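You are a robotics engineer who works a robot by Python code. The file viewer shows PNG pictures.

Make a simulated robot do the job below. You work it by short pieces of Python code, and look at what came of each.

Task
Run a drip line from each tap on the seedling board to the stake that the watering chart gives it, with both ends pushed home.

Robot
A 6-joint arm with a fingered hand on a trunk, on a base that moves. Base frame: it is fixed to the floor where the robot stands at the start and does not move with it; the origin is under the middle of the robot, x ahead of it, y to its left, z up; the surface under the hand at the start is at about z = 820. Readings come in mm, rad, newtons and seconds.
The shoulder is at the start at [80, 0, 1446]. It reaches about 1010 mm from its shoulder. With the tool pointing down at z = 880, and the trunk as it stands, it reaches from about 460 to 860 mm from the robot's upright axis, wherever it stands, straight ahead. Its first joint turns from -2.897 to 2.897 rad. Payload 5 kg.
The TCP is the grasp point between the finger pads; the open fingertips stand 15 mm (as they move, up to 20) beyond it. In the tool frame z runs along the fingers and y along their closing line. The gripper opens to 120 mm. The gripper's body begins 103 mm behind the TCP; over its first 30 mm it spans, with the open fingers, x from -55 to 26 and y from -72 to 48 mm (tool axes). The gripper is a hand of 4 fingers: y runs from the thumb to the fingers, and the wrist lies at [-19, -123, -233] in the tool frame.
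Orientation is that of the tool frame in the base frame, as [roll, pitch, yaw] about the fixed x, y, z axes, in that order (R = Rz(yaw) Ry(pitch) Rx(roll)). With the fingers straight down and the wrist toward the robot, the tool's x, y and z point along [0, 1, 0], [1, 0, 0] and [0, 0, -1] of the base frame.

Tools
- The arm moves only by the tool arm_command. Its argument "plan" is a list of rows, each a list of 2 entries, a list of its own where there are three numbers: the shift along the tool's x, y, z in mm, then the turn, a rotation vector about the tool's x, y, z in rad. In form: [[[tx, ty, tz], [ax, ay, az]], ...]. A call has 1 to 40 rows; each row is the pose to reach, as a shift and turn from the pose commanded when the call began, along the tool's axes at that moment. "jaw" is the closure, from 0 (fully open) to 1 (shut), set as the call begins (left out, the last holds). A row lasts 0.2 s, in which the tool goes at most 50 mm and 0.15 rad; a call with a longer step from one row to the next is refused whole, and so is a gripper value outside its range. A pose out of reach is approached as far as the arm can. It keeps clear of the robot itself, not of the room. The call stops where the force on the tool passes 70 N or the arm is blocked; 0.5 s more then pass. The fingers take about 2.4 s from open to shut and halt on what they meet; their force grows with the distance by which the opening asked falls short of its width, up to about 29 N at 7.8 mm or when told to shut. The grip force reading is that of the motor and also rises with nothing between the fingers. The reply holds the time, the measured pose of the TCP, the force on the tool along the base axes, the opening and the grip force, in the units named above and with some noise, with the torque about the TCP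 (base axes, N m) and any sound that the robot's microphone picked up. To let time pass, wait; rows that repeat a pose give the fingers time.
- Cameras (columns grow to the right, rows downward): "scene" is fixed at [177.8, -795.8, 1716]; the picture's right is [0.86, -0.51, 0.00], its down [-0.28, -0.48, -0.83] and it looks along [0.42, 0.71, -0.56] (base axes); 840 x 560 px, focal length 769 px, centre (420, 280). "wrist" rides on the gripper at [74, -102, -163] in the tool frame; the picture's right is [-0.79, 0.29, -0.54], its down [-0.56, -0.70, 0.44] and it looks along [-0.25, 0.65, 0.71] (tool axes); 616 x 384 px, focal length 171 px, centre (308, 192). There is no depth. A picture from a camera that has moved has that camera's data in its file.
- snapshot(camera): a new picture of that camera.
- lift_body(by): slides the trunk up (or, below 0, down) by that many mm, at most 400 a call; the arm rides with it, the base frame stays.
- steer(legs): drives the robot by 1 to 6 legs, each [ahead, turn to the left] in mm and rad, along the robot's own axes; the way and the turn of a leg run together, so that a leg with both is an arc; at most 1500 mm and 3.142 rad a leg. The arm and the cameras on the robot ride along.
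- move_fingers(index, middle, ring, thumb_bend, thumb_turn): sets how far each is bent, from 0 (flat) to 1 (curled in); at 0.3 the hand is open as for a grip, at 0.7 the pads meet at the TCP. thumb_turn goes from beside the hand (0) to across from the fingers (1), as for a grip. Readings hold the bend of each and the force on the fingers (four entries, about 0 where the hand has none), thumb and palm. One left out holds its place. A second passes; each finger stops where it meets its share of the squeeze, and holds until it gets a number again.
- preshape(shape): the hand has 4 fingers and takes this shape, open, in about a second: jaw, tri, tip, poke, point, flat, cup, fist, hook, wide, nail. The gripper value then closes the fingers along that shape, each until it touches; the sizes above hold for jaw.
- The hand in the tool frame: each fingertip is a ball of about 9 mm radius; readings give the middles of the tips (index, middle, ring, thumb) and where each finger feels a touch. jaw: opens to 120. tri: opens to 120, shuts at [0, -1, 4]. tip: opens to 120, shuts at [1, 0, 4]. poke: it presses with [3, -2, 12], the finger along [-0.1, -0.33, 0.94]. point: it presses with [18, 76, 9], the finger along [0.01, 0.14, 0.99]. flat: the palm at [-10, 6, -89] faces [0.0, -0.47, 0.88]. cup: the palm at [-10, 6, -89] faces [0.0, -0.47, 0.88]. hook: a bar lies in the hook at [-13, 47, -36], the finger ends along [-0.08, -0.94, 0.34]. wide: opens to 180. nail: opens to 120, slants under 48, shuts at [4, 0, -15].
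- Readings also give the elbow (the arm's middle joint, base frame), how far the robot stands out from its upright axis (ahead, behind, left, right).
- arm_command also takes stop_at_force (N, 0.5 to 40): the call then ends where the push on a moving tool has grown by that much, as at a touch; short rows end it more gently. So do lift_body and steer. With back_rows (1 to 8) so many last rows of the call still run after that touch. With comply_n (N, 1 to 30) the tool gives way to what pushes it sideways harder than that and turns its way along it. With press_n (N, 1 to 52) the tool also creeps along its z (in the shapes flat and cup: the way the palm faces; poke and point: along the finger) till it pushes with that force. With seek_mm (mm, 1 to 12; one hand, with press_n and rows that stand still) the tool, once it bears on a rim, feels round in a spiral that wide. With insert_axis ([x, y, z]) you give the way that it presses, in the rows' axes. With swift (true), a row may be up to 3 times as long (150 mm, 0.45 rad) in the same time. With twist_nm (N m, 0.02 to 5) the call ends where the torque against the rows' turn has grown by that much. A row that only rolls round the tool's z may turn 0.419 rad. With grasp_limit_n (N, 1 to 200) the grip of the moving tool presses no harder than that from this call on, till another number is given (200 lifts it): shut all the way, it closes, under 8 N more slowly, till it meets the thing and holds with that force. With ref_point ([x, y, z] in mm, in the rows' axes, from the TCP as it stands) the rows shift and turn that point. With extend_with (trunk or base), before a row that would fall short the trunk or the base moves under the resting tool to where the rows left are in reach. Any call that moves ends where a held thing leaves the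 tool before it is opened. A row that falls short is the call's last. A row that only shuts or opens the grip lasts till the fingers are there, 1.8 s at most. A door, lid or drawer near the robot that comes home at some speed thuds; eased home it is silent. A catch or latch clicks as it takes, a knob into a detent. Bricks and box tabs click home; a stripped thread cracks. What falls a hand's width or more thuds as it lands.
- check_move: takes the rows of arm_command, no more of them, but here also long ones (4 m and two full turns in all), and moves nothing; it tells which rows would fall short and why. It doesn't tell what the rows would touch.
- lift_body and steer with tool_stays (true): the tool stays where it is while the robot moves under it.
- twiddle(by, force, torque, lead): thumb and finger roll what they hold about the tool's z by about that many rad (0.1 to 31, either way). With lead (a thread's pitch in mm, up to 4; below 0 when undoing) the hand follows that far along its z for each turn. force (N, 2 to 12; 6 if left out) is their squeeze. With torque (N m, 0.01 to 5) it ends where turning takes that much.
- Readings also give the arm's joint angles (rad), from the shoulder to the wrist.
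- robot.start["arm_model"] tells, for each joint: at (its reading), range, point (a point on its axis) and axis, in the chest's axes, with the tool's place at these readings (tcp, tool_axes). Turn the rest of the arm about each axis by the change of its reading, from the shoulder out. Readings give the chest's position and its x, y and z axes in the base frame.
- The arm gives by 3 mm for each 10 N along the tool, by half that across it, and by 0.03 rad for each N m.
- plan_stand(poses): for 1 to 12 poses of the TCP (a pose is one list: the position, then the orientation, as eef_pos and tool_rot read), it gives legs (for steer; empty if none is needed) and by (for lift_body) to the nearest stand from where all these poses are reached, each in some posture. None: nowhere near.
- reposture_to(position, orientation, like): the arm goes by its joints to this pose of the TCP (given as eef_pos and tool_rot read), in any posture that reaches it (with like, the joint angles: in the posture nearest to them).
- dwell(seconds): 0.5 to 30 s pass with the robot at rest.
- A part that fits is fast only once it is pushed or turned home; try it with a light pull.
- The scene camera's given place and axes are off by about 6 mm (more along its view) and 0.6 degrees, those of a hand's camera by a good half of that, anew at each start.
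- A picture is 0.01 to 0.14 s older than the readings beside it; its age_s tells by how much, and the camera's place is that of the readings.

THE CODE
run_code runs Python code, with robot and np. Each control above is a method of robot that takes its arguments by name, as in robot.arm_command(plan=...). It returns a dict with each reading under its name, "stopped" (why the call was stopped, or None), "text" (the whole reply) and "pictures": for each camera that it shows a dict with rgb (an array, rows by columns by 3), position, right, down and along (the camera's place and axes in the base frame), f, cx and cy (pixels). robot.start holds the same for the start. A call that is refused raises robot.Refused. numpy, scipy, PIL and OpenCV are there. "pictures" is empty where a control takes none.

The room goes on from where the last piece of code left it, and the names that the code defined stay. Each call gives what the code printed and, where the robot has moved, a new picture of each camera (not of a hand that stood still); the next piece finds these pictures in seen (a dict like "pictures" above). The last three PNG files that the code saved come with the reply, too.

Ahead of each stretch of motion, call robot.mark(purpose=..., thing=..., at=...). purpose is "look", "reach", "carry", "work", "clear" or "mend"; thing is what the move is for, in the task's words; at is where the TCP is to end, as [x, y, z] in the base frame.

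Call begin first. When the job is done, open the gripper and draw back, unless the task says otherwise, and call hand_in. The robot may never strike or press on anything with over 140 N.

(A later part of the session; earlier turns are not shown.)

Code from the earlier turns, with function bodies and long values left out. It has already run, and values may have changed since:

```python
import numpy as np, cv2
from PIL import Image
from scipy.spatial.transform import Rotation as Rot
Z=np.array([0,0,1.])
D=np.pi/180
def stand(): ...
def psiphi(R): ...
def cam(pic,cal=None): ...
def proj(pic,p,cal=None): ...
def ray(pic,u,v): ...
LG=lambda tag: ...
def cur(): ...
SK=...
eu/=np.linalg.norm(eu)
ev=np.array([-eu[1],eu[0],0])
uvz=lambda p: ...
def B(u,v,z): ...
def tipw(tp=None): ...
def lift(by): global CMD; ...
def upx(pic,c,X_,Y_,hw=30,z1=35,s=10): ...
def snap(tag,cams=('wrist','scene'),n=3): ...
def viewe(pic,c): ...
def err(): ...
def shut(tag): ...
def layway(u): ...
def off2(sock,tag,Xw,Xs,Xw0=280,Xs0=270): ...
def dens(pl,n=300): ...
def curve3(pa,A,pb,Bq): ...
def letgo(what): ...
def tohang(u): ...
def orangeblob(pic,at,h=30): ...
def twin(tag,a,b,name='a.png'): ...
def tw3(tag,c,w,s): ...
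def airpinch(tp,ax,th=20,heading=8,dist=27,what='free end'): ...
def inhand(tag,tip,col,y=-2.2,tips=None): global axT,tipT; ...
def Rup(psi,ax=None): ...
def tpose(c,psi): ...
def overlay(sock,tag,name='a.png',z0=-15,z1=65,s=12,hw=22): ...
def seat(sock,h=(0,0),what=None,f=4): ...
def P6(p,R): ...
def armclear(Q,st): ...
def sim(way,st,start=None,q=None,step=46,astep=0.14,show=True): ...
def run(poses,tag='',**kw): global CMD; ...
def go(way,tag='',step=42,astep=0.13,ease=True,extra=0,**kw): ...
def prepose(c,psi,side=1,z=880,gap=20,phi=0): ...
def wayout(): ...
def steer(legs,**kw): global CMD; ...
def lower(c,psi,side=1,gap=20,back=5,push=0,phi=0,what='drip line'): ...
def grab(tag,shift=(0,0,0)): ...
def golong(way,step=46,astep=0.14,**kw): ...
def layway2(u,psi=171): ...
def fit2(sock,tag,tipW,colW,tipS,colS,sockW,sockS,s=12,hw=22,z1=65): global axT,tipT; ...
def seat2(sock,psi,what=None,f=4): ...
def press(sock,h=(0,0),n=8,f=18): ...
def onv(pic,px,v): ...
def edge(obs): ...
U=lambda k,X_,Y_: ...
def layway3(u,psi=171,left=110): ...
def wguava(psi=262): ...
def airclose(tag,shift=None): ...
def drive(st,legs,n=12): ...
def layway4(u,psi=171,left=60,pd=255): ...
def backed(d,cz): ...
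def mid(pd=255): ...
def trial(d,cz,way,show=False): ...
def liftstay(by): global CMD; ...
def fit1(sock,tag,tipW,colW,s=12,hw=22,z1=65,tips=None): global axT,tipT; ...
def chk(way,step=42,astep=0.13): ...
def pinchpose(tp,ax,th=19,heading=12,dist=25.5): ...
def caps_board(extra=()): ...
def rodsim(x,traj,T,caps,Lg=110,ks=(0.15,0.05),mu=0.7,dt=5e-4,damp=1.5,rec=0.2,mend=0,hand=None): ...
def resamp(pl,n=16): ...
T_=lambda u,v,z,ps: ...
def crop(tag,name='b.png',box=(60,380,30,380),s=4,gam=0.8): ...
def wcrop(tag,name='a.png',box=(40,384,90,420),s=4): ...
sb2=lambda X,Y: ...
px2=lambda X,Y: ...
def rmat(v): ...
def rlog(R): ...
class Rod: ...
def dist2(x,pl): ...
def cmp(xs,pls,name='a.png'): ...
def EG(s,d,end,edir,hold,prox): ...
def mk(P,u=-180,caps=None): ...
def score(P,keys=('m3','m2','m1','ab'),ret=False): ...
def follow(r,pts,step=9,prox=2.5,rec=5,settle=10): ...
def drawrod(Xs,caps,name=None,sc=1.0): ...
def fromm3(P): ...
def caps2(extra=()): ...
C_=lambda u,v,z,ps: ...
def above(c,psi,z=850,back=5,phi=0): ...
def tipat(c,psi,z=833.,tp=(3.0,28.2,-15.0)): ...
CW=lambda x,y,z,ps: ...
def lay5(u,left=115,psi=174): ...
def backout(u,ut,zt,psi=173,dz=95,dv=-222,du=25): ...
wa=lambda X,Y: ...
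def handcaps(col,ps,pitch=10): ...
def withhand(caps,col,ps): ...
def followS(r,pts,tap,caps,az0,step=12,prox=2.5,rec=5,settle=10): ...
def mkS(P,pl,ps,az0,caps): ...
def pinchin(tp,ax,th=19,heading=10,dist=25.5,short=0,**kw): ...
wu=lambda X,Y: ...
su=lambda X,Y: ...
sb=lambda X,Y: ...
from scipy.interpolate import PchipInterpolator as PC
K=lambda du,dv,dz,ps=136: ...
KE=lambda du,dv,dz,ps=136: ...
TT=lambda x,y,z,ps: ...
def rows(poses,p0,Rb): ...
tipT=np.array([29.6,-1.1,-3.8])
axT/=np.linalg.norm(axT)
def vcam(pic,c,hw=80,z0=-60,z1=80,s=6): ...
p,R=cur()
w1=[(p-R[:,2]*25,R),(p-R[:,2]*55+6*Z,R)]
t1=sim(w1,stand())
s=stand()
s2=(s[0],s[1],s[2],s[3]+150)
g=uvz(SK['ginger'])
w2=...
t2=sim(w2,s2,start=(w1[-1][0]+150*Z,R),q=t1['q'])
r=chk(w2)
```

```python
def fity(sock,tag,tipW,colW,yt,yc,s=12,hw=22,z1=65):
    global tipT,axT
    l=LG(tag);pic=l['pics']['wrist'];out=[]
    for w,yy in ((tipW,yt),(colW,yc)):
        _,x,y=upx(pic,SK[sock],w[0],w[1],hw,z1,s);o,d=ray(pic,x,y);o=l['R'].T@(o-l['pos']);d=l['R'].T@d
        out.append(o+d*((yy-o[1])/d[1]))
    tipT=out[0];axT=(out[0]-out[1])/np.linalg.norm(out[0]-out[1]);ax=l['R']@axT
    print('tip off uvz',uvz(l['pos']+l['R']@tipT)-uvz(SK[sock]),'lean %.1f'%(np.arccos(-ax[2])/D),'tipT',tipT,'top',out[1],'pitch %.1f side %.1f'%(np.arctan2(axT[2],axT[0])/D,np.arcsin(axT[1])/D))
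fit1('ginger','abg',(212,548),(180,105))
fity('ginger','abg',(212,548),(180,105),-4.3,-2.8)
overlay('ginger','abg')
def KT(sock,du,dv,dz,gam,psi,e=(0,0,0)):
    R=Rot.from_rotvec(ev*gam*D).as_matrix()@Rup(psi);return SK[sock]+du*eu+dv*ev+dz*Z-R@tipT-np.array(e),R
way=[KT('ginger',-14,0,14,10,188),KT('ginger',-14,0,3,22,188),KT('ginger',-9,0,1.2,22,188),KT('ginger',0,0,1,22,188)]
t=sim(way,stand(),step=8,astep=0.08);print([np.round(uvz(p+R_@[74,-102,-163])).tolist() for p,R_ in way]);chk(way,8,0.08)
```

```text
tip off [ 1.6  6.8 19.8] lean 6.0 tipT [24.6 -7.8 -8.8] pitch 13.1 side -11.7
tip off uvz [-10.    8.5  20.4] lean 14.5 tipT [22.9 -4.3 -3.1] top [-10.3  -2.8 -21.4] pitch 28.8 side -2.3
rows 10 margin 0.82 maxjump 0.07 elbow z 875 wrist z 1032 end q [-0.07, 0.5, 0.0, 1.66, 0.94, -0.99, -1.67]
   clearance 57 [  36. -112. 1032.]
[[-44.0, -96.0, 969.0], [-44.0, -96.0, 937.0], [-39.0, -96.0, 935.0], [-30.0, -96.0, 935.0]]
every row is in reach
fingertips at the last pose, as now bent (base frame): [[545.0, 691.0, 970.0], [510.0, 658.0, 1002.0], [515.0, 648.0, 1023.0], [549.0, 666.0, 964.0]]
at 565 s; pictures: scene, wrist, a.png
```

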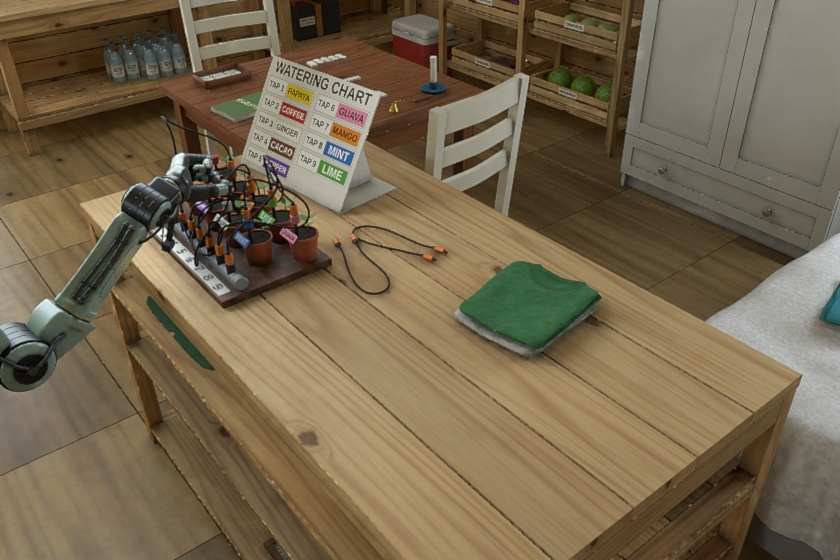

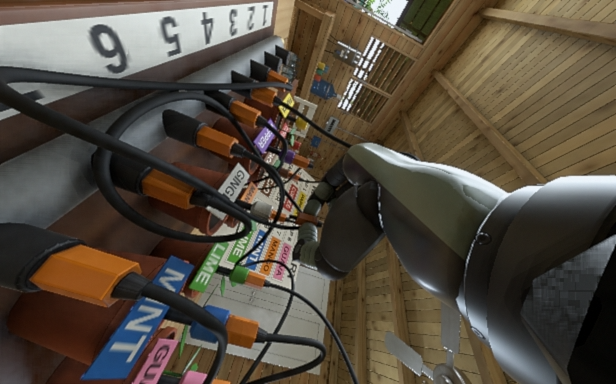

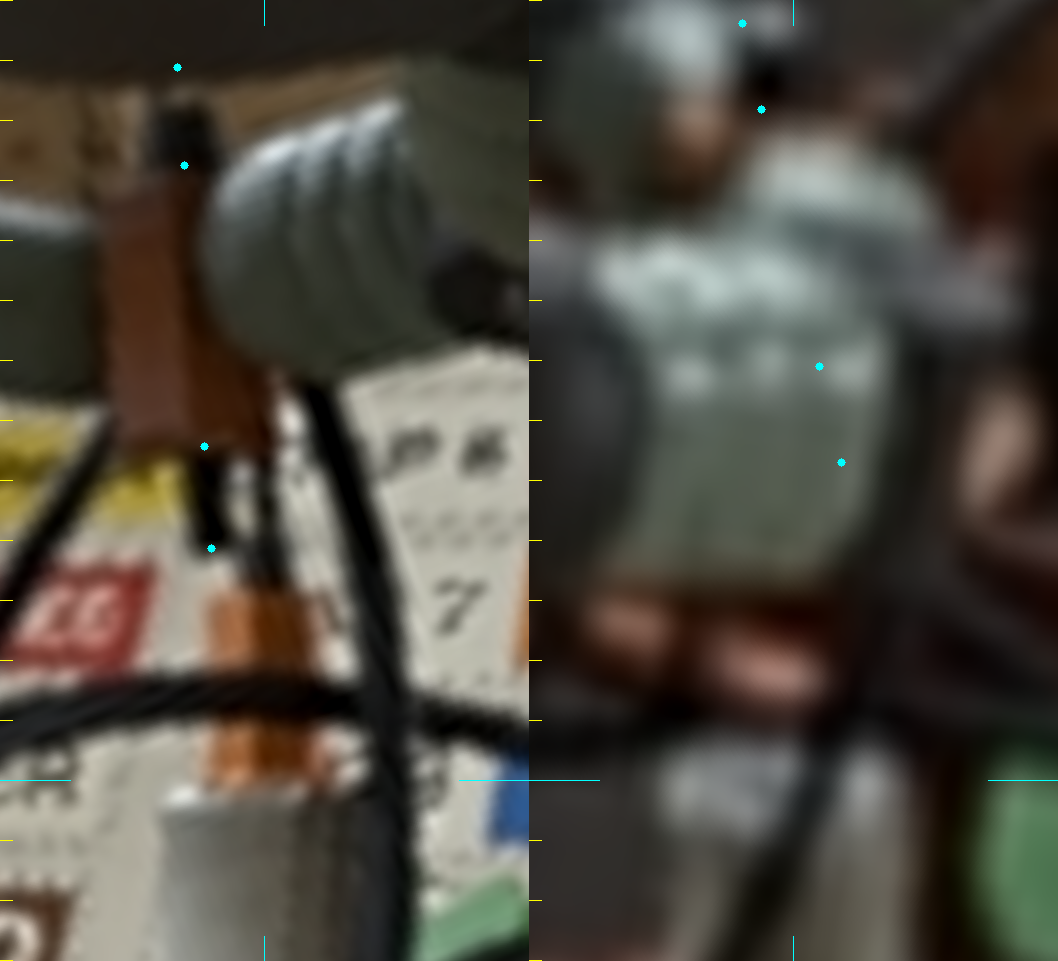

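```python
fit1('ginger','abg',(212,548),(180,105));print(uvz(tipw())-uvz(SK['ginger']),psiphi(cur()[1]),psiphi(Rup(188)))
for ps in(188,180):
    way=[KT('ginger',-13,1,13,10,ps),KT('ginger',-14,0,3,21,ps),KT('ginger',-9,0,1.2,21,ps),KT('ginger',0,0,1,21,ps)]
    t=sim(way,stand(),step=8,astep=0.08)
    p,R_=way[-1]
    for nm,q_ in(('cam',[74,-102,-163]),('thumb knuckle',[3,-45,-25]),('thumb base',[10,-70,-90]),('wrist',[-19,-123,-233])): print('  ',nm,np.round(uvz(p+R_@q_)))
```

```text
tip off [ 1.6  6.8 19.8] lean 6.0 tipT [24.6 -7.8 -8.8] pitch 13.1 side -11.7
[-6.6  2.6 19.8] (np.float64(187.82113846605222), np.float64(-75.32853592319114)) (np.float64(188.0), np.float64(-77.21090834523744))
rows 9 margin 0.82 maxjump 0.10 elbow z 848 wrist z 962 end q [-0.11, 0.38, 0.0, 1.65, 1.2, -0.6, -2.0]
   clearance 69 [  -1. -139.  973.]
   cam [-61. -92. 884.]
   thumb knuckle [-88.  58. 946.]
   thumb base [-63.  -7. 939.]
   wrist [  14. -140.  962.]
rows 10 margin 0.81 maxjump 0.08 elbow z 845 wrist z 973 end q [-0.17, 0.36, 0.0, 1.71, 0.84, -0.51, -1.67]
   clearance 86 [ -14. -156.  973.]
   cam [ -83. -103.  892.]
   thumb knuckle [-90.  52. 947.]
   thumb base [-73. -15. 943.]
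   wrist [ -14. -156.  973.]
at 565 s; pictures: none, as the robot has not moved
```

```python
def KB(sock,du,dv,dz,beta,psi,e=(0,0,0),gam=0):
    R=Rot.from_rotvec(ev*gam*D).as_matrix()@Rot.from_rotvec(-eu*beta*D).as_matrix()@Rup(psi);return SK[sock]+du*eu+dv*ev+dz*Z-R@tipT-np.array(e),R
e=err()*0.8
way=[KB('ginger',-9,1,14,9,188,e),KB('ginger',-9.5,0,7,19,188,e),KB('ginger',-9,0,2.5,22,188,e)]
p,R_=way[-1];print('axis',np.round([R_@axT@eu,R_@axT@ev,(R_@axT)[2]],2))
for nm,q_ in(('cam',[74,-102,-163]),('thumb knuckle',[3,-45,-25]),('thumb base',[10,-70,-90]),('index knuckle',[7,48,-40]),('wrist',[-19,-123,-233])): print('  ',nm,np.round(uvz(p+R_@q_)))
t=sim(way,stand(),step=8,astep=0.08);r=chk(way,8,0.08)
robot.mark(purpose='work',thing='drip line 3 into the ginger stake, past line 6',at=[float(v) for v in KB('ginger',0,0,-9,0,188)[0]])
go(way,step=8,astep=0.08,stop_at_force=3)
snap('g1');print(uvz(tipw())-uvz(SK['ginger']));overlay('ginger','g1',z0=-20,z1=60);Image.fromarray(vcam(LG('g1')['pics']['wrist'],SK['ginger'])).save('c.png')
```

```text
axis [ 0.  -0.4 -0.9]
   cam [-55. -94. 979.]
   thumb knuckle [-103.   64.  968.]
   thumb base [-77.   5. 994.]
   index knuckle [-194.   57.  991.]
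   wrist [ -13. -100. 1089.]
rows 6 margin 0.82 maxjump 0.08 elbow z 873 wrist z 1052 end q [-0.15, 0.61, 0.0, 1.65, 0.6, -1.18, -1.5]
   clearance 85 [ -13. -129. 1055.]
every row is in reach
fingertips at the last pose, as now bent (base frame): [[550.0, 713.0, 970.0], [517.0, 691.0, 1012.0], [524.0, 685.0, 1034.0], [553.0, 687.0, 970.0]]
rows 6 margin 0.82 maxjump 0.08 elbow z 872 wrist z 1052 end q [-0.15, 0.61, 0.0, 1.65, 0.6, -1.18, -1.5]
t 566.8 pos [565.9 704.2 963.1] psi,phi 183.6 -54.7 F [0.1, -0.3, 0.6] T [0.0, 0.01, -0.02] w 4.6 gf 29.0 ff [26.8, 0.0, 0.0, 0.0, 26.4, 0.0] stopped None
  tips [5.6, 9.6, -14.7] [-0.1, -16.6, -16.7] q [-0.148, 0.618, 0.0, 1.649, 0.607, -1.189, -1.504] chest z 1212.6
  | touch: [[5.6, 4.2, -14.7], -, -, [2.2, -10.3, -15.4]]
  | joints allow a turn about the tool's z of: [4.014, -1.92]
  err [ 1.6 -3.9 -1.2] [ 0.1  0.3 -0.1]
[-8.9 -0.5  2.4]
at 567 s; pictures: scene, wrist, a.png, c.png
```

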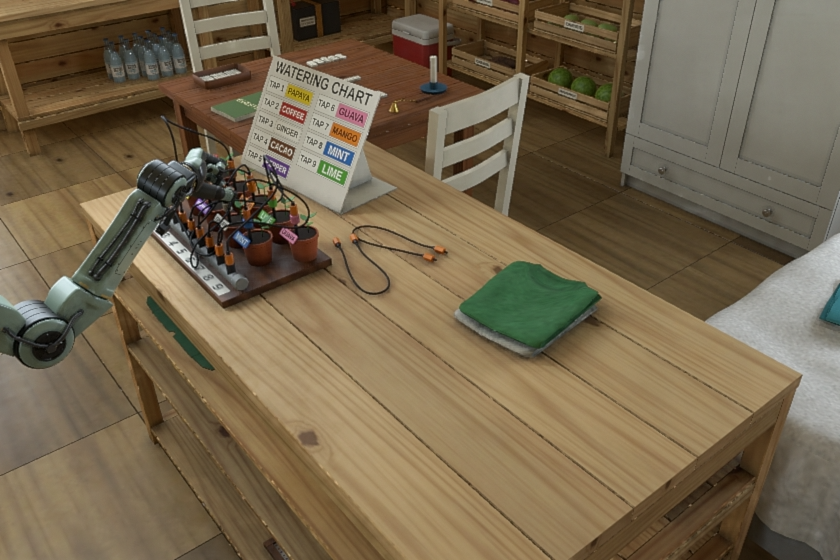

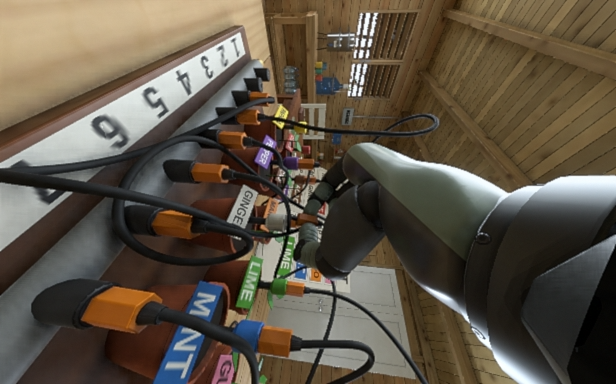

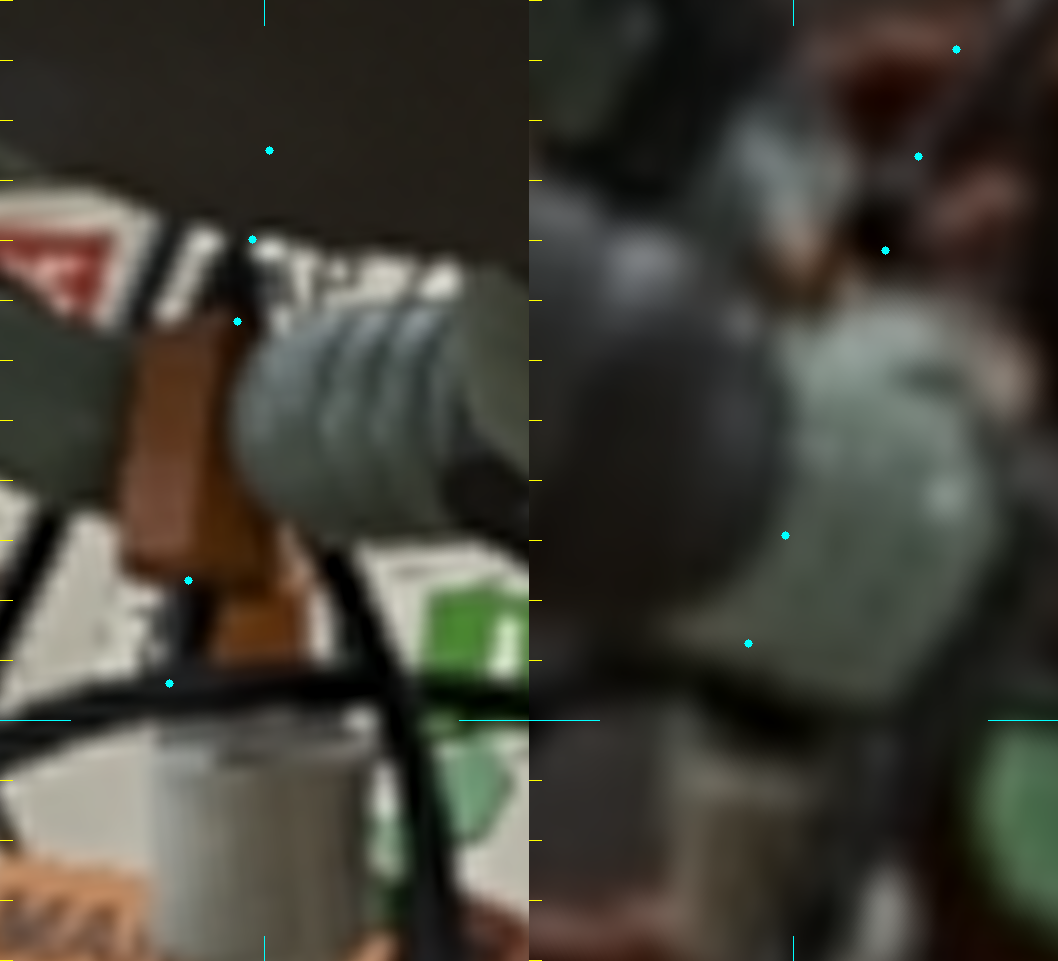

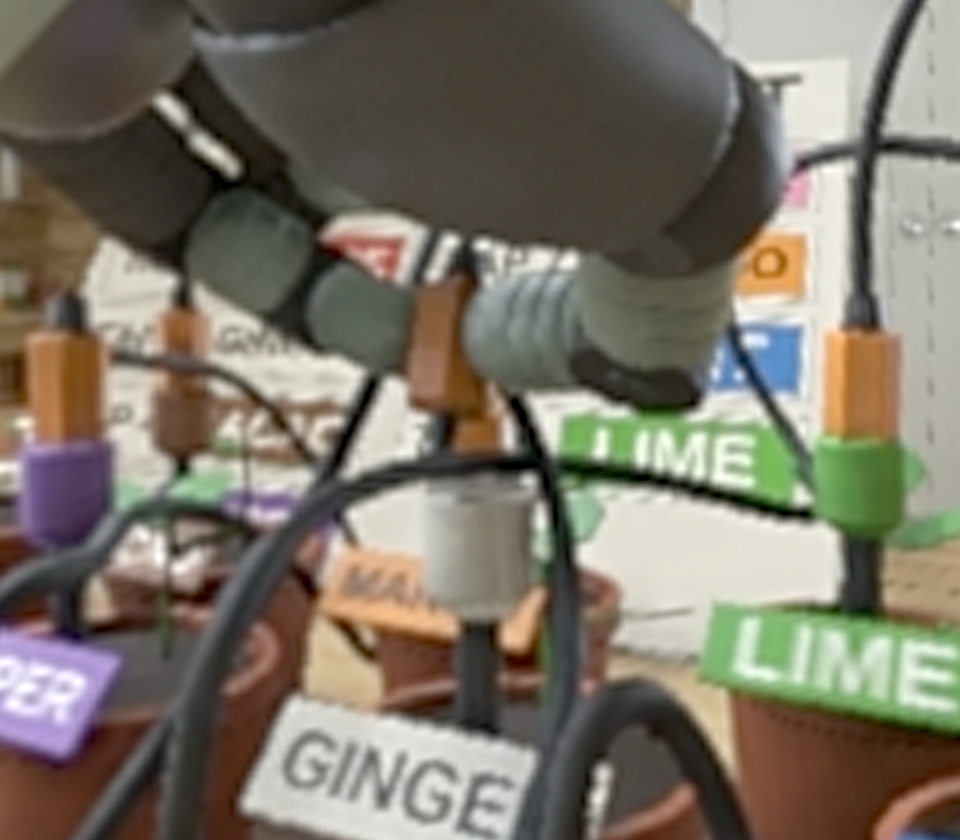

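```python
from scipy.optimize import least_squares
cg=SK['ginger']
def vray(pic,c,x,y,hw=80,z1=80,s=6):
    e,d=viewe(pic,c);P_=c+(x/s-hw)*e+(z1-y/s)*Z;return proj(pic,P_)
# line 6 as read in the 6x views, and where each view shows the socket's top centre
obs={'t3a':([(628,540),(626,420),(612,372),(580,355),(545,362),(524,390),(517,440)],(485,478)),
     'r4':([(838,720),(828,590),(790,540),(700,487),(600,447),(500,428),(420,440),(340,480)],(497,480)),
     'abg':([(170,760),(190,640),(230,540),(300,475),(380,445),(470,432),(560,445),(660,478),(760,535)],(484,485))}
Pv=np.array([5,15,30,50,70,90,110,130.])
def curve(x,n=300):
    vv=np.linspace(2,130,n);return np.array([B(a,b,c_) for a,b,c_ in zip(PC(Pv,x[:8])(vv),vv,PC(Pv,x[8:])(vv))])
def tov(pic,c,Pw,hw=80,z1=80,s=6):
    e,d=viewe(pic,c);o=cam(pic)[0];q=o+(Pw-o)*(((c-o)@d)/((Pw-o)@d))[:,None];return np.stack([((q-c)@e+hw)*s,(z1-(q-c)[:,2])*s],1)
Ssc=LG('hg3b')['pics']['scene'];sob=np.array([(300,610),(370,558),(450,532),(530,519),(620,520),(700,538),(780,565)],float)
def res(x):
    Cv=curve(x);r=[]
    for tg,(pts,c0) in obs.items():
        q=tov(LG(tg)['pics']['wrist'],cg,Cv)+(np.array(c0)-480)
        for p_ in pts[2:]: r.append(np.linalg.norm(q-p_,axis=1).min()/6)
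    q=tov(Ssc,cg,Cv,110,110,5)+[-4,2]
    for p_ in sob: r.append(np.linalg.norm(q-p_,axis=1).min()/5*0.7)
    r+=list(np.diff(x[:8],2)*0.15)+list(np.diff(x[8:],2)*0.03)
    return np.array(r)
x0=np.r_[[-135,-134,-132,-130,-128,-124,-120,-114],[932,942,950,953,952,947,940,932]]
f=least_squares(res,x0,diff_step=None,x_scale=1.0,max_nfev=60);print(np.round(f.fun,1))
print(np.round(np.c_[Pv-69,f.x[:8]+132.8,f.x[8:]-944.6],1))
W=LG('g1')['pics']['wrist'];im=np.ascontiguousarray(vcam(W,cg));q=tov(W,cg,curve(f.x))+[1,7]
for p_ in q[::8]: cv2.circle(im,(int(p_[0]),int(p_[1])),2,(0,255,255),-1)
Image.fromarray(im).save('a.png')
```

```text
[ 0.6  1.3  0.1  0.4  0.6  1.1  0.5  0.4  0.5  0.1  1.2  0.3  0.2  0.1  0.3  0.3  0.1  0.8  1.   0.1  0.4  0.6  0.5  0.1  0.4  0.1  0.7  0.3 -0.   0.5  0.3
 -0.  -0.1 -0.1 -0.1 -0.1 -0.1]
[[-64.   -0.7  -8.1]
 [-54.   -2.2  -2.1]
 [-39.   -3.2   3.6]
 [-19.    0.2   7.5]
 [  1.    5.5   8.6]
 [ 21.   10.4   5.2]
 [ 41.   18.7  -0.4]
 [ 61.   29.1 -10.1]]
at 567 s; pictures: a.png
```

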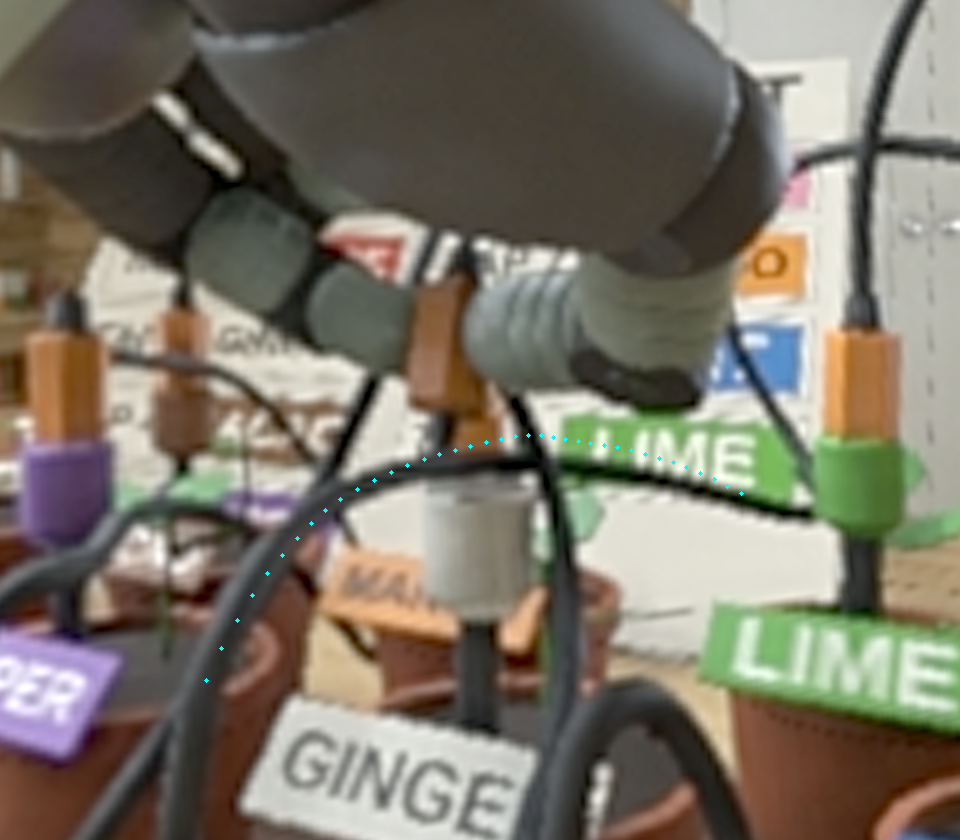

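```python
e=err().copy();print(e)
go([KB('ginger',-4.5,0,1.2,22,188,e)],step=4,ease=False,stop_at_force=3)
snap('g2');print(uvz(tipw())-uvz(SK['ginger']));overlay('ginger','g2',z0=-20,z1=60)
def show6(tag,name='c.png',off=(1,7)):
    W=LG(tag)['pics']['wrist'];im=np.ascontiguousarray(vcam(W,cg,50,-35,50,10));q=tov(W,cg,curve(f.x),50,50,10)+np.array(off)*10/6
    for p_ in q[::8]: cv2.circle(im,(int(p_[0]),int(p_[1])),2,(0,255,255),-1)
    Image.fromarray(im).save(name)
show6('g2')
```

```text
[ 1.2 -2.7 -1.3]
rows 2 margin 0.82 maxjump 0.01 elbow z 901 wrist z 1089 end q [-0.15, 0.61, 0.0, 1.65, 0.61, -1.18, -1.51]
t 567.5 pos [566.3 701.2 962.6] psi,phi 183.5 -54.8 F [0.6, 1.3, 1.2] T [0.0, 0.04, -0.03] w 4.8 gf 29.7 ff [27.1, 0.1, 0.0, 0.1, 26.2, 0.0] stopped None
  tips [5.6, 9.6, -14.7] [-0.1, -16.6, -16.7] q [-0.141, 0.616, 0.0, 1.648, 0.614, -1.19, -1.511] chest z 1212.6
  | touch: [[5.6, 4.6, -15.6], -, -, [2.4, -9.8, -16.0]]
  | joints allow a turn about the tool's z of: [4.014, -1.92]
  err [ 1.  -2.5 -0.7] [ 0.2  0.1 -0.2]
[-5.1  1.5  0.9]
at 568 s; pictures: scene, wrist, a.png, c.png
```

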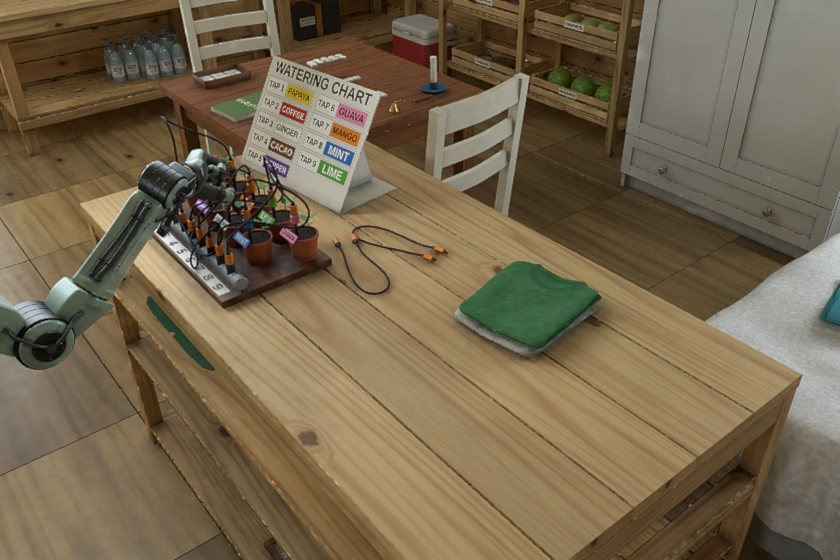

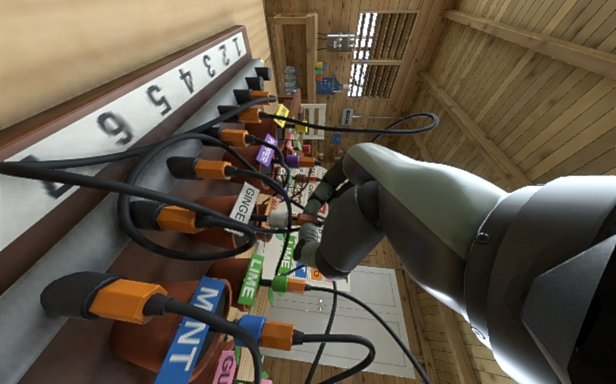

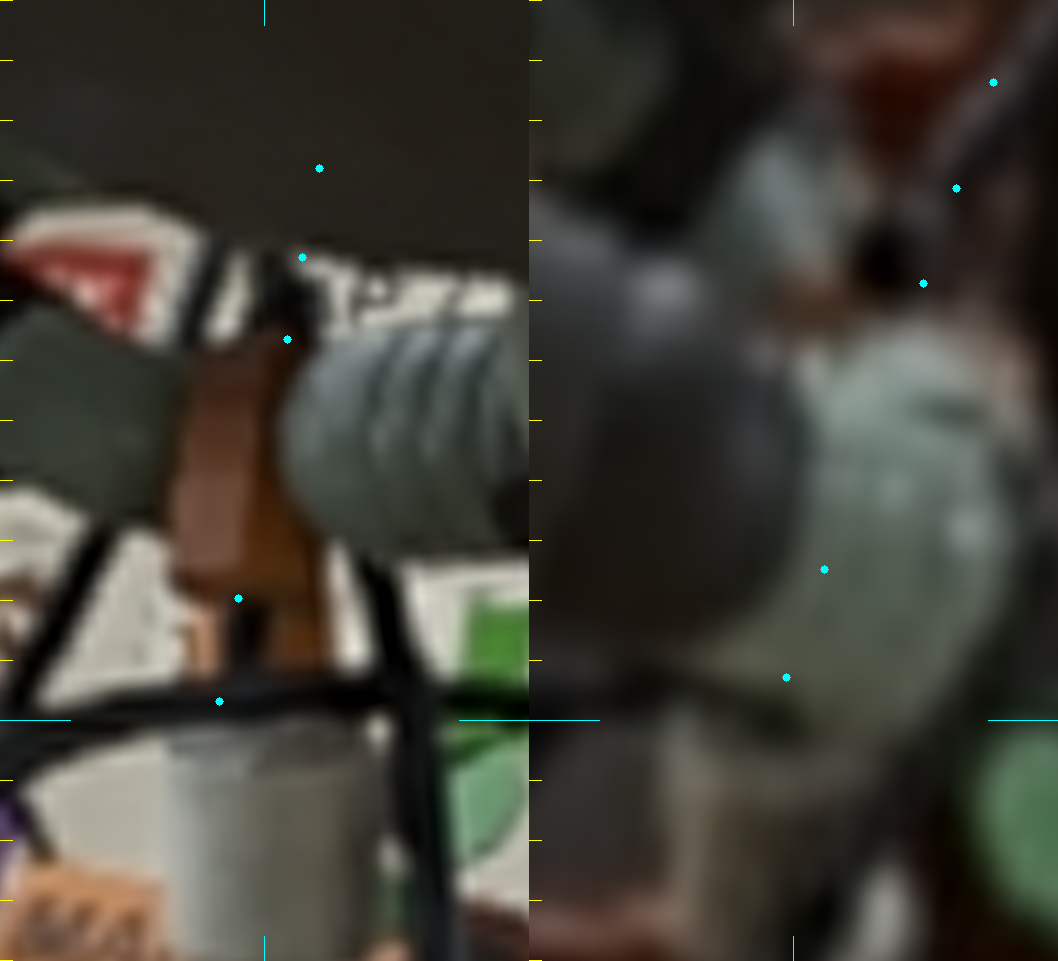

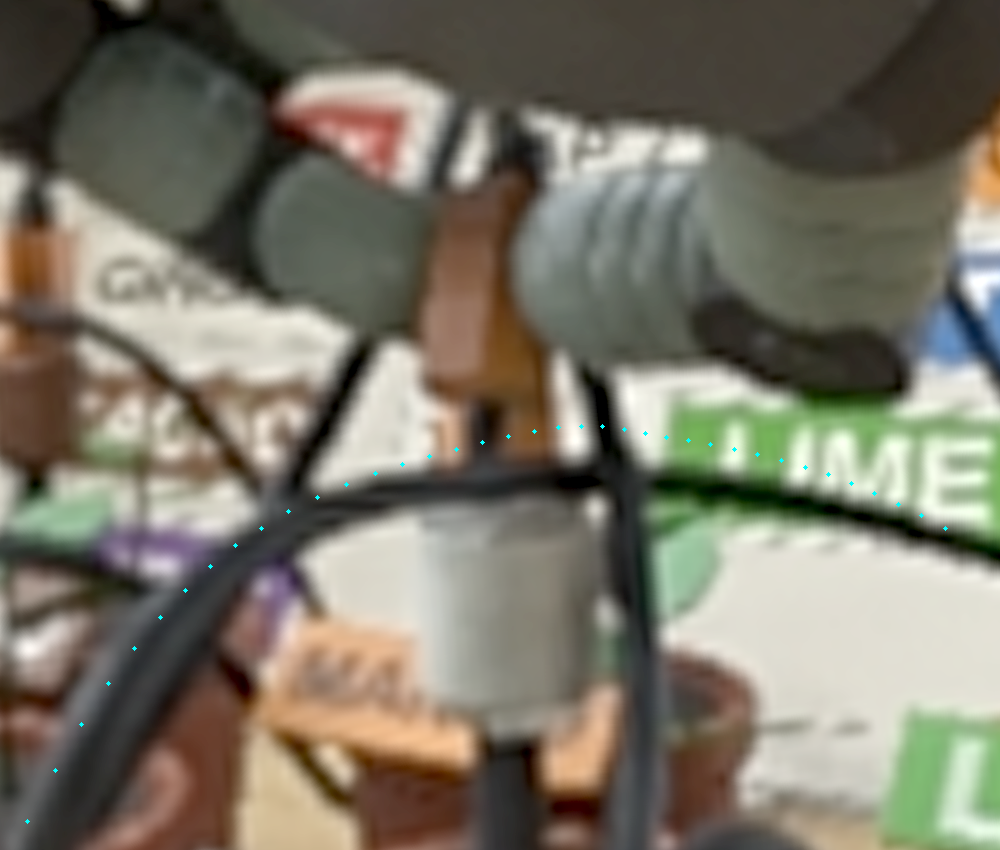

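```python
e=err().copy();print(e)
G=lambda du,dv,dz,b=22:KB('ginger',du,dv,dz,b,188,e)
way=[G(2,1,1),G(14,0,1),G(25,-1,-3),G(19,-1,-1),G(12,0,1.8),G(1,0,1.8)]
t=sim(way,stand(),step=7)
robot.mark(purpose='work',thing='drip line 3: move line 6 off the ginger stake',at=[float(v) for v in way[-1][0]])
go(way,step=7,ease=False,stop_at_force=3)
snap('g3');print(uvz(tipw())-uvz(SK['ginger']));overlay('ginger','g3',z0=-20,z1=60);show6('g3')
```

```text
[ 2.6 -1.8 -1.7]
rows 9 margin 0.80 maxjump 0.01 elbow z 897 wrist z 1085 end q [-0.14, 0.61, 0.0, 1.67, 0.62, -1.19, -1.51]
   clearance 85 [  21. -102. 1085.]
rows 9 margin 0.80 maxjump 0.01 elbow z 897 wrist z 1085 end q [-0.14, 0.61, 0.0, 1.67, 0.62, -1.19, -1.51]
t 570.1 pos [566.1 694.5 963.3] psi,phi 183.7 -54.8 F [-0.3, 0.3, 0.1] T [0.02, 0.03, -0.02] w 4.8 gf 28.8 ff [27.0, 0.0, 0.1, 0.1, 26.9, 0.1] stopped None
  tips [5.6, 9.6, -14.7] [-0.1, -16.6, -16.7] q [-0.129, 0.613, 0.0, 1.658, 0.623, -1.201, -1.515] chest z 1212.6
  | touch: [[5.9, 4.3, -15.3], -, -, [2.4, -10.3, -16.6]]
  | joints allow a turn about the tool's z of: [4.014, -1.92]
  err [ 1.5 -2.8 -1. ] [ 0.1  0.2 -0.3]
[1.7 0.2 2.7]
at 570 s; pictures: scene, wrist, a.png, c.png
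```

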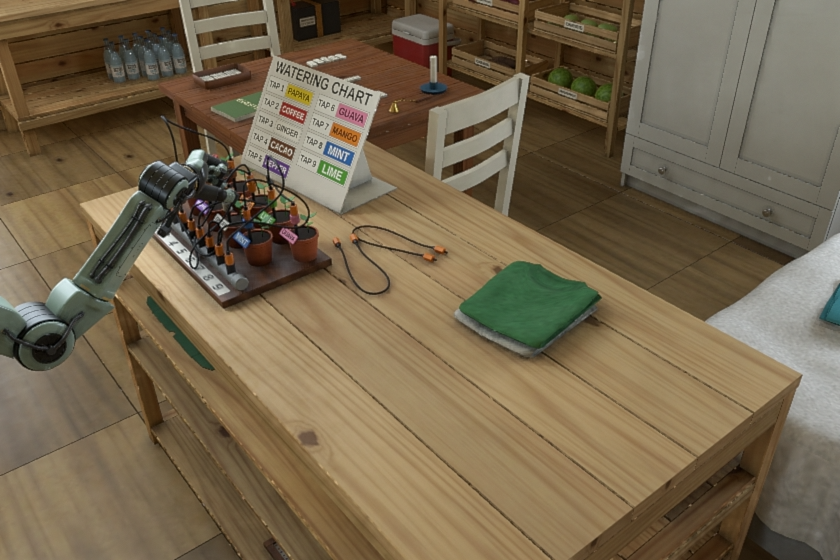

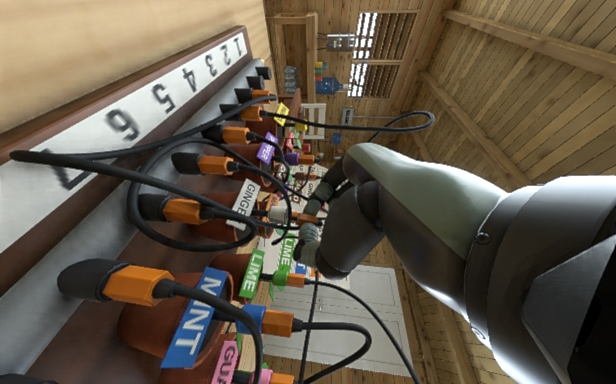

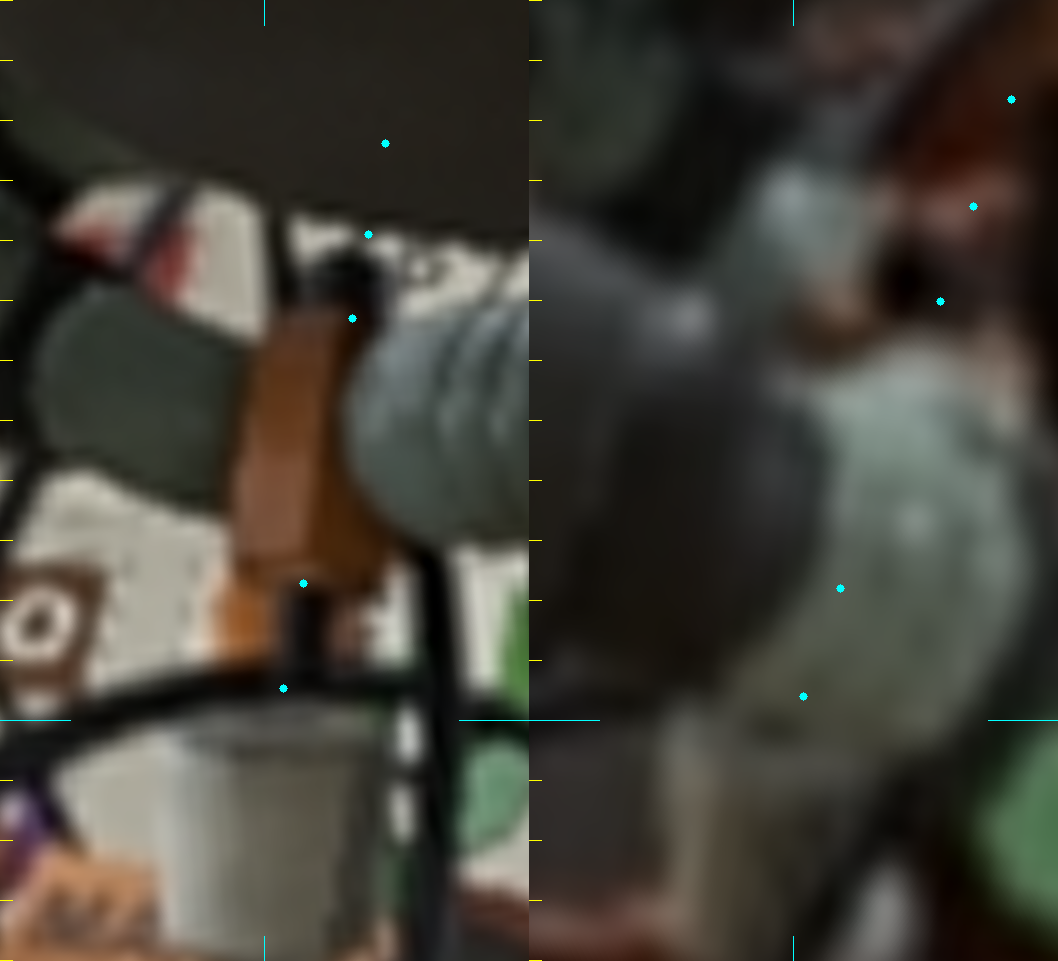

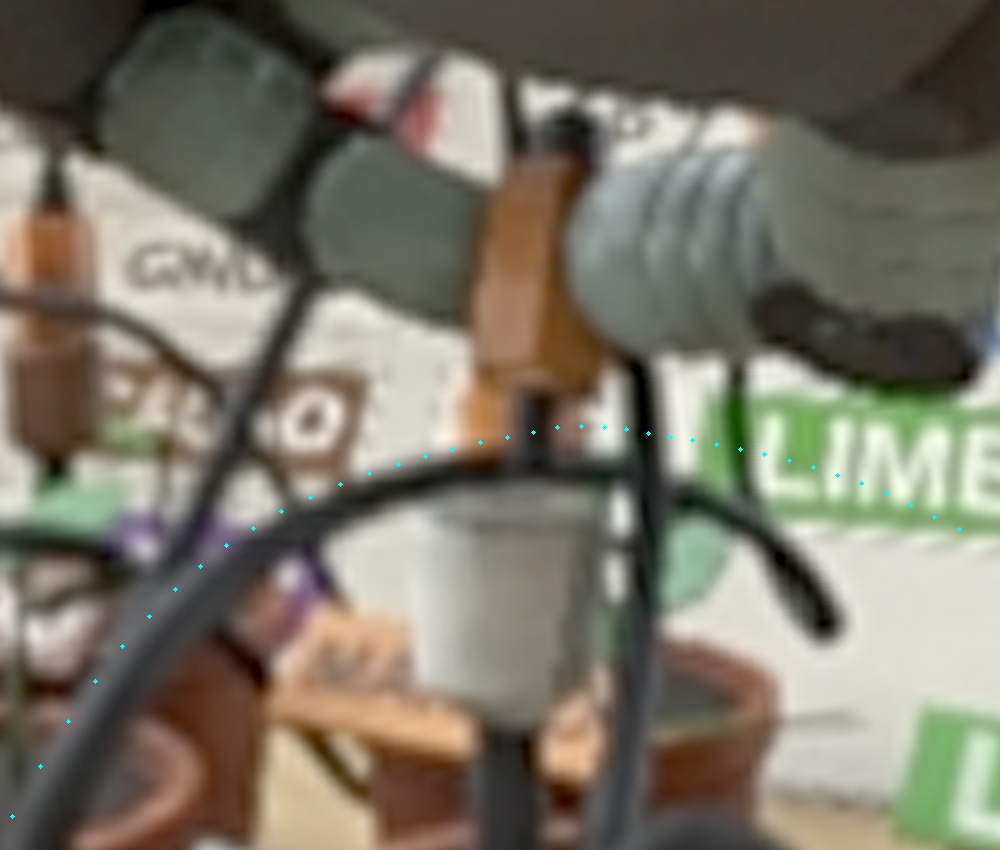

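```python
def sc(tag,name,c=cg,hw=130,z0=-90,z1=120,s=4.5):
    im=vcam(LG(tag)['pics']['scene'],c,hw,z0,z1,s);Image.fromarray(im).save(name)
sc('g2','a.png',cg+40*ev);sc('g3','b.png',cg+40*ev)
Image.fromarray(np.vstack([vcam(LG(t_)['pics']['wrist'],cg,100,-50,60,5) for t_ in('g2','g3')])).save('c.png')
```

```text
at 570 s; pictures: a.png, b.png, c.png
```

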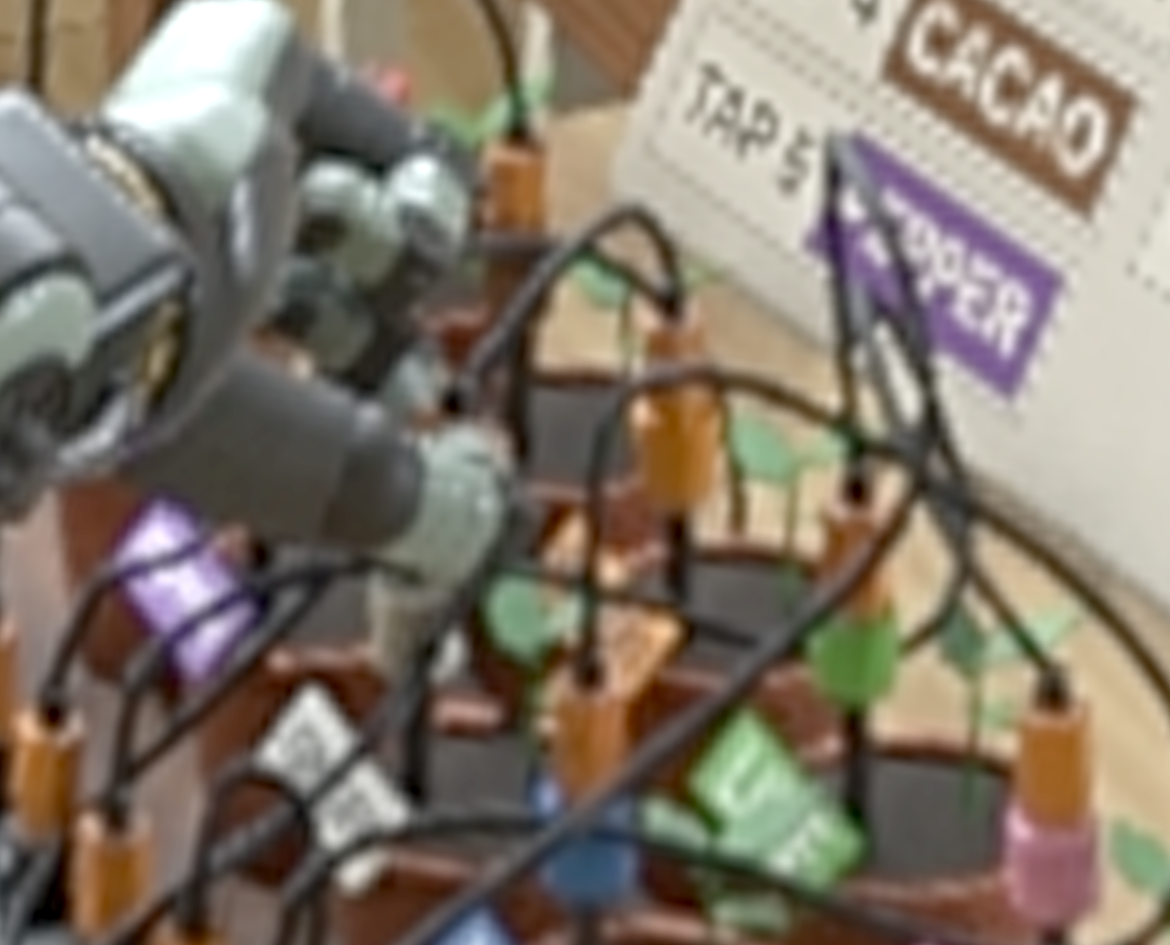

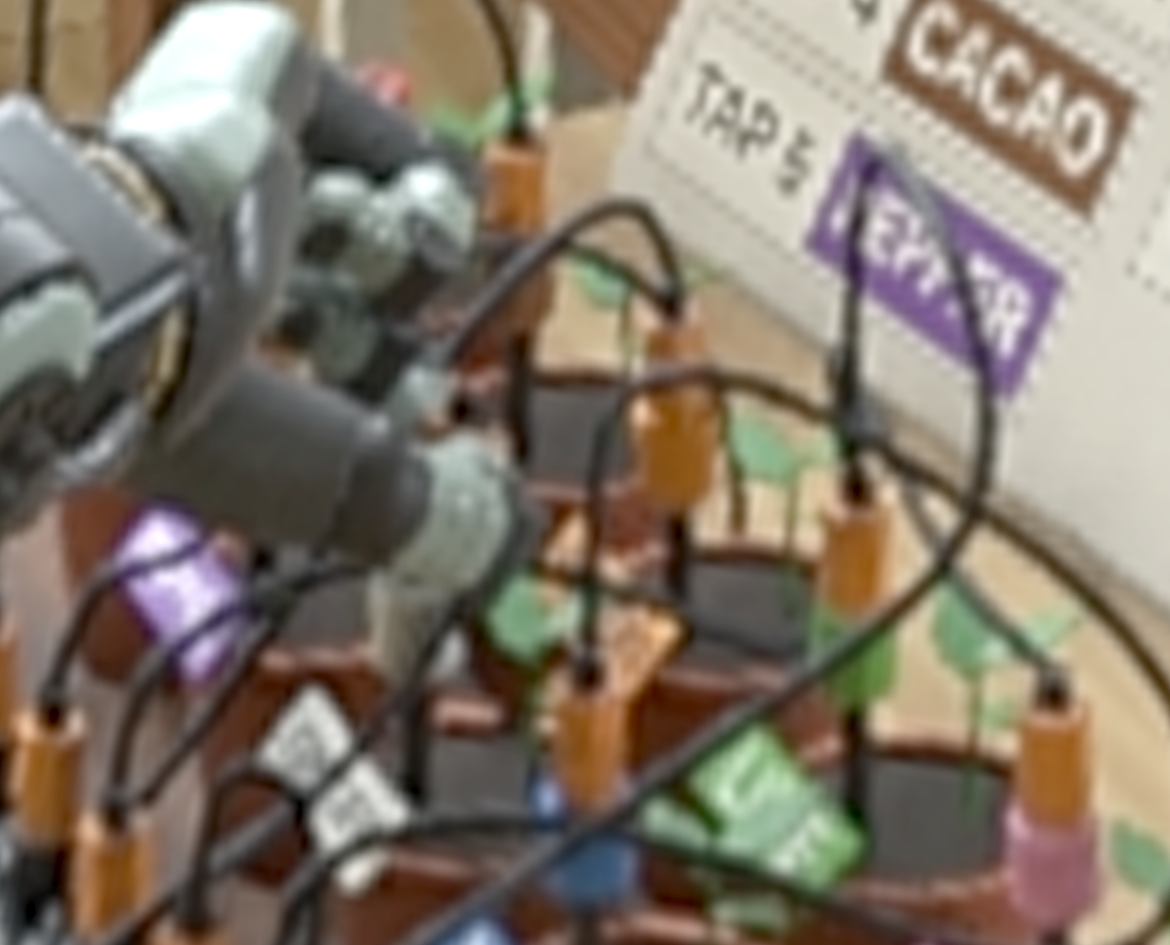

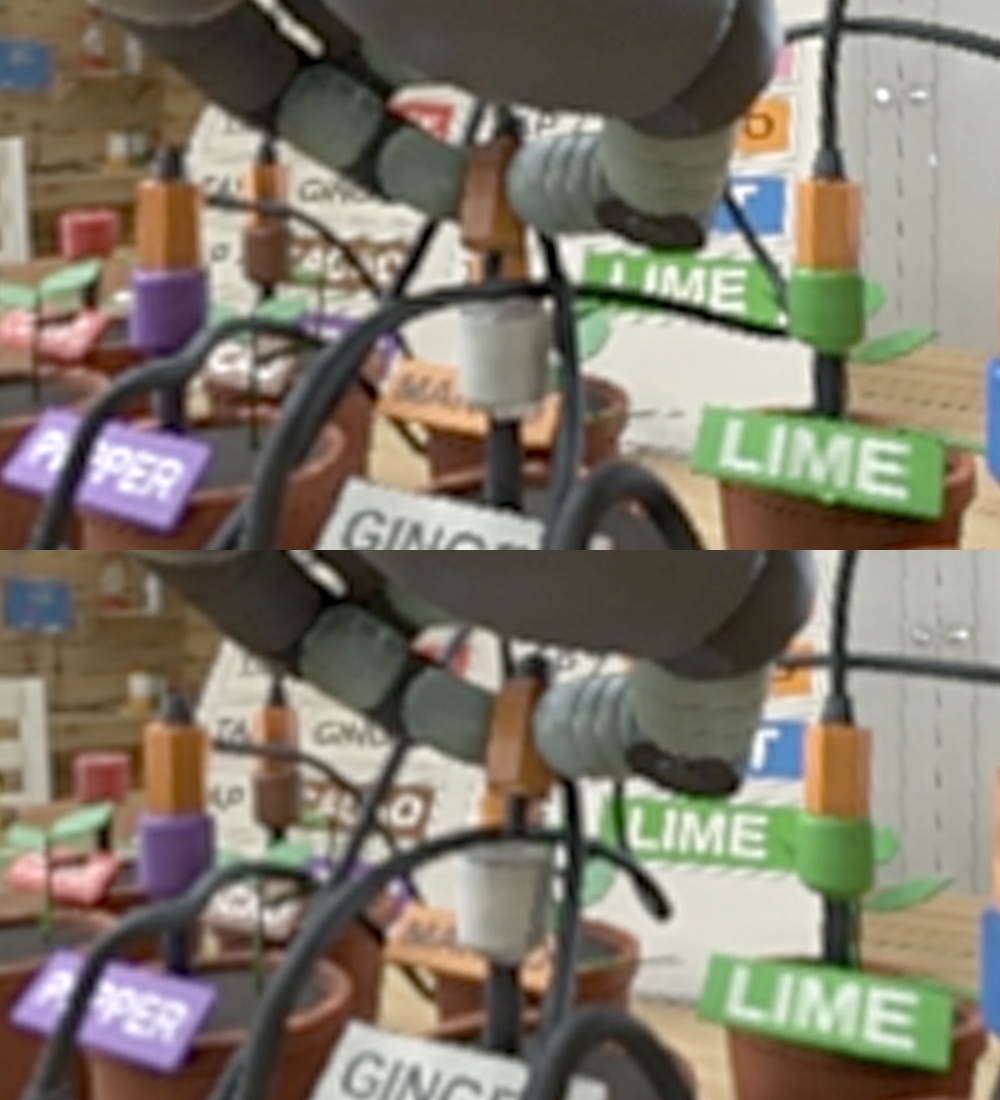

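```python
snap('g3b',n=8)
def zoom(tag,c=cg,hw=22,z0=-14,z1=20,s=24,k='wrist',top=110,gam=0.55):
    pic=LG(tag)['pics'][k];e,d=viewe(pic,c);xs=np.arange(int(2*hw*s))/s-hw;zs=z1-np.arange(int((z1-z0)*s))/s
    Zz,X=np.meshgrid(zs,xs,indexing='ij');uv=proj(pic,c+X[...,None]*e+Zz[...,None]*Z)
    im=cv2.remap(pic['rgb'].astype(np.float32),uv[...,0].astype(np.float32),uv[...,1].astype(np.float32),cv2.INTER_CUBIC)
    return (255*(im/top).clip(0,1)**gam).astype(np.uint8)
Image.fromarray(zoom('g3b')).save('a.png');Image.fromarray(zoom('g2')).save('b.png')
Image.fromarray(np.vstack([zoom(t_,cg,50,-25,25,10,'scene',160,0.6) for t_ in('g2','g3b')])).save('c.png')
```

```text
at 570 s; pictures: a.png, b.png, c.png
```

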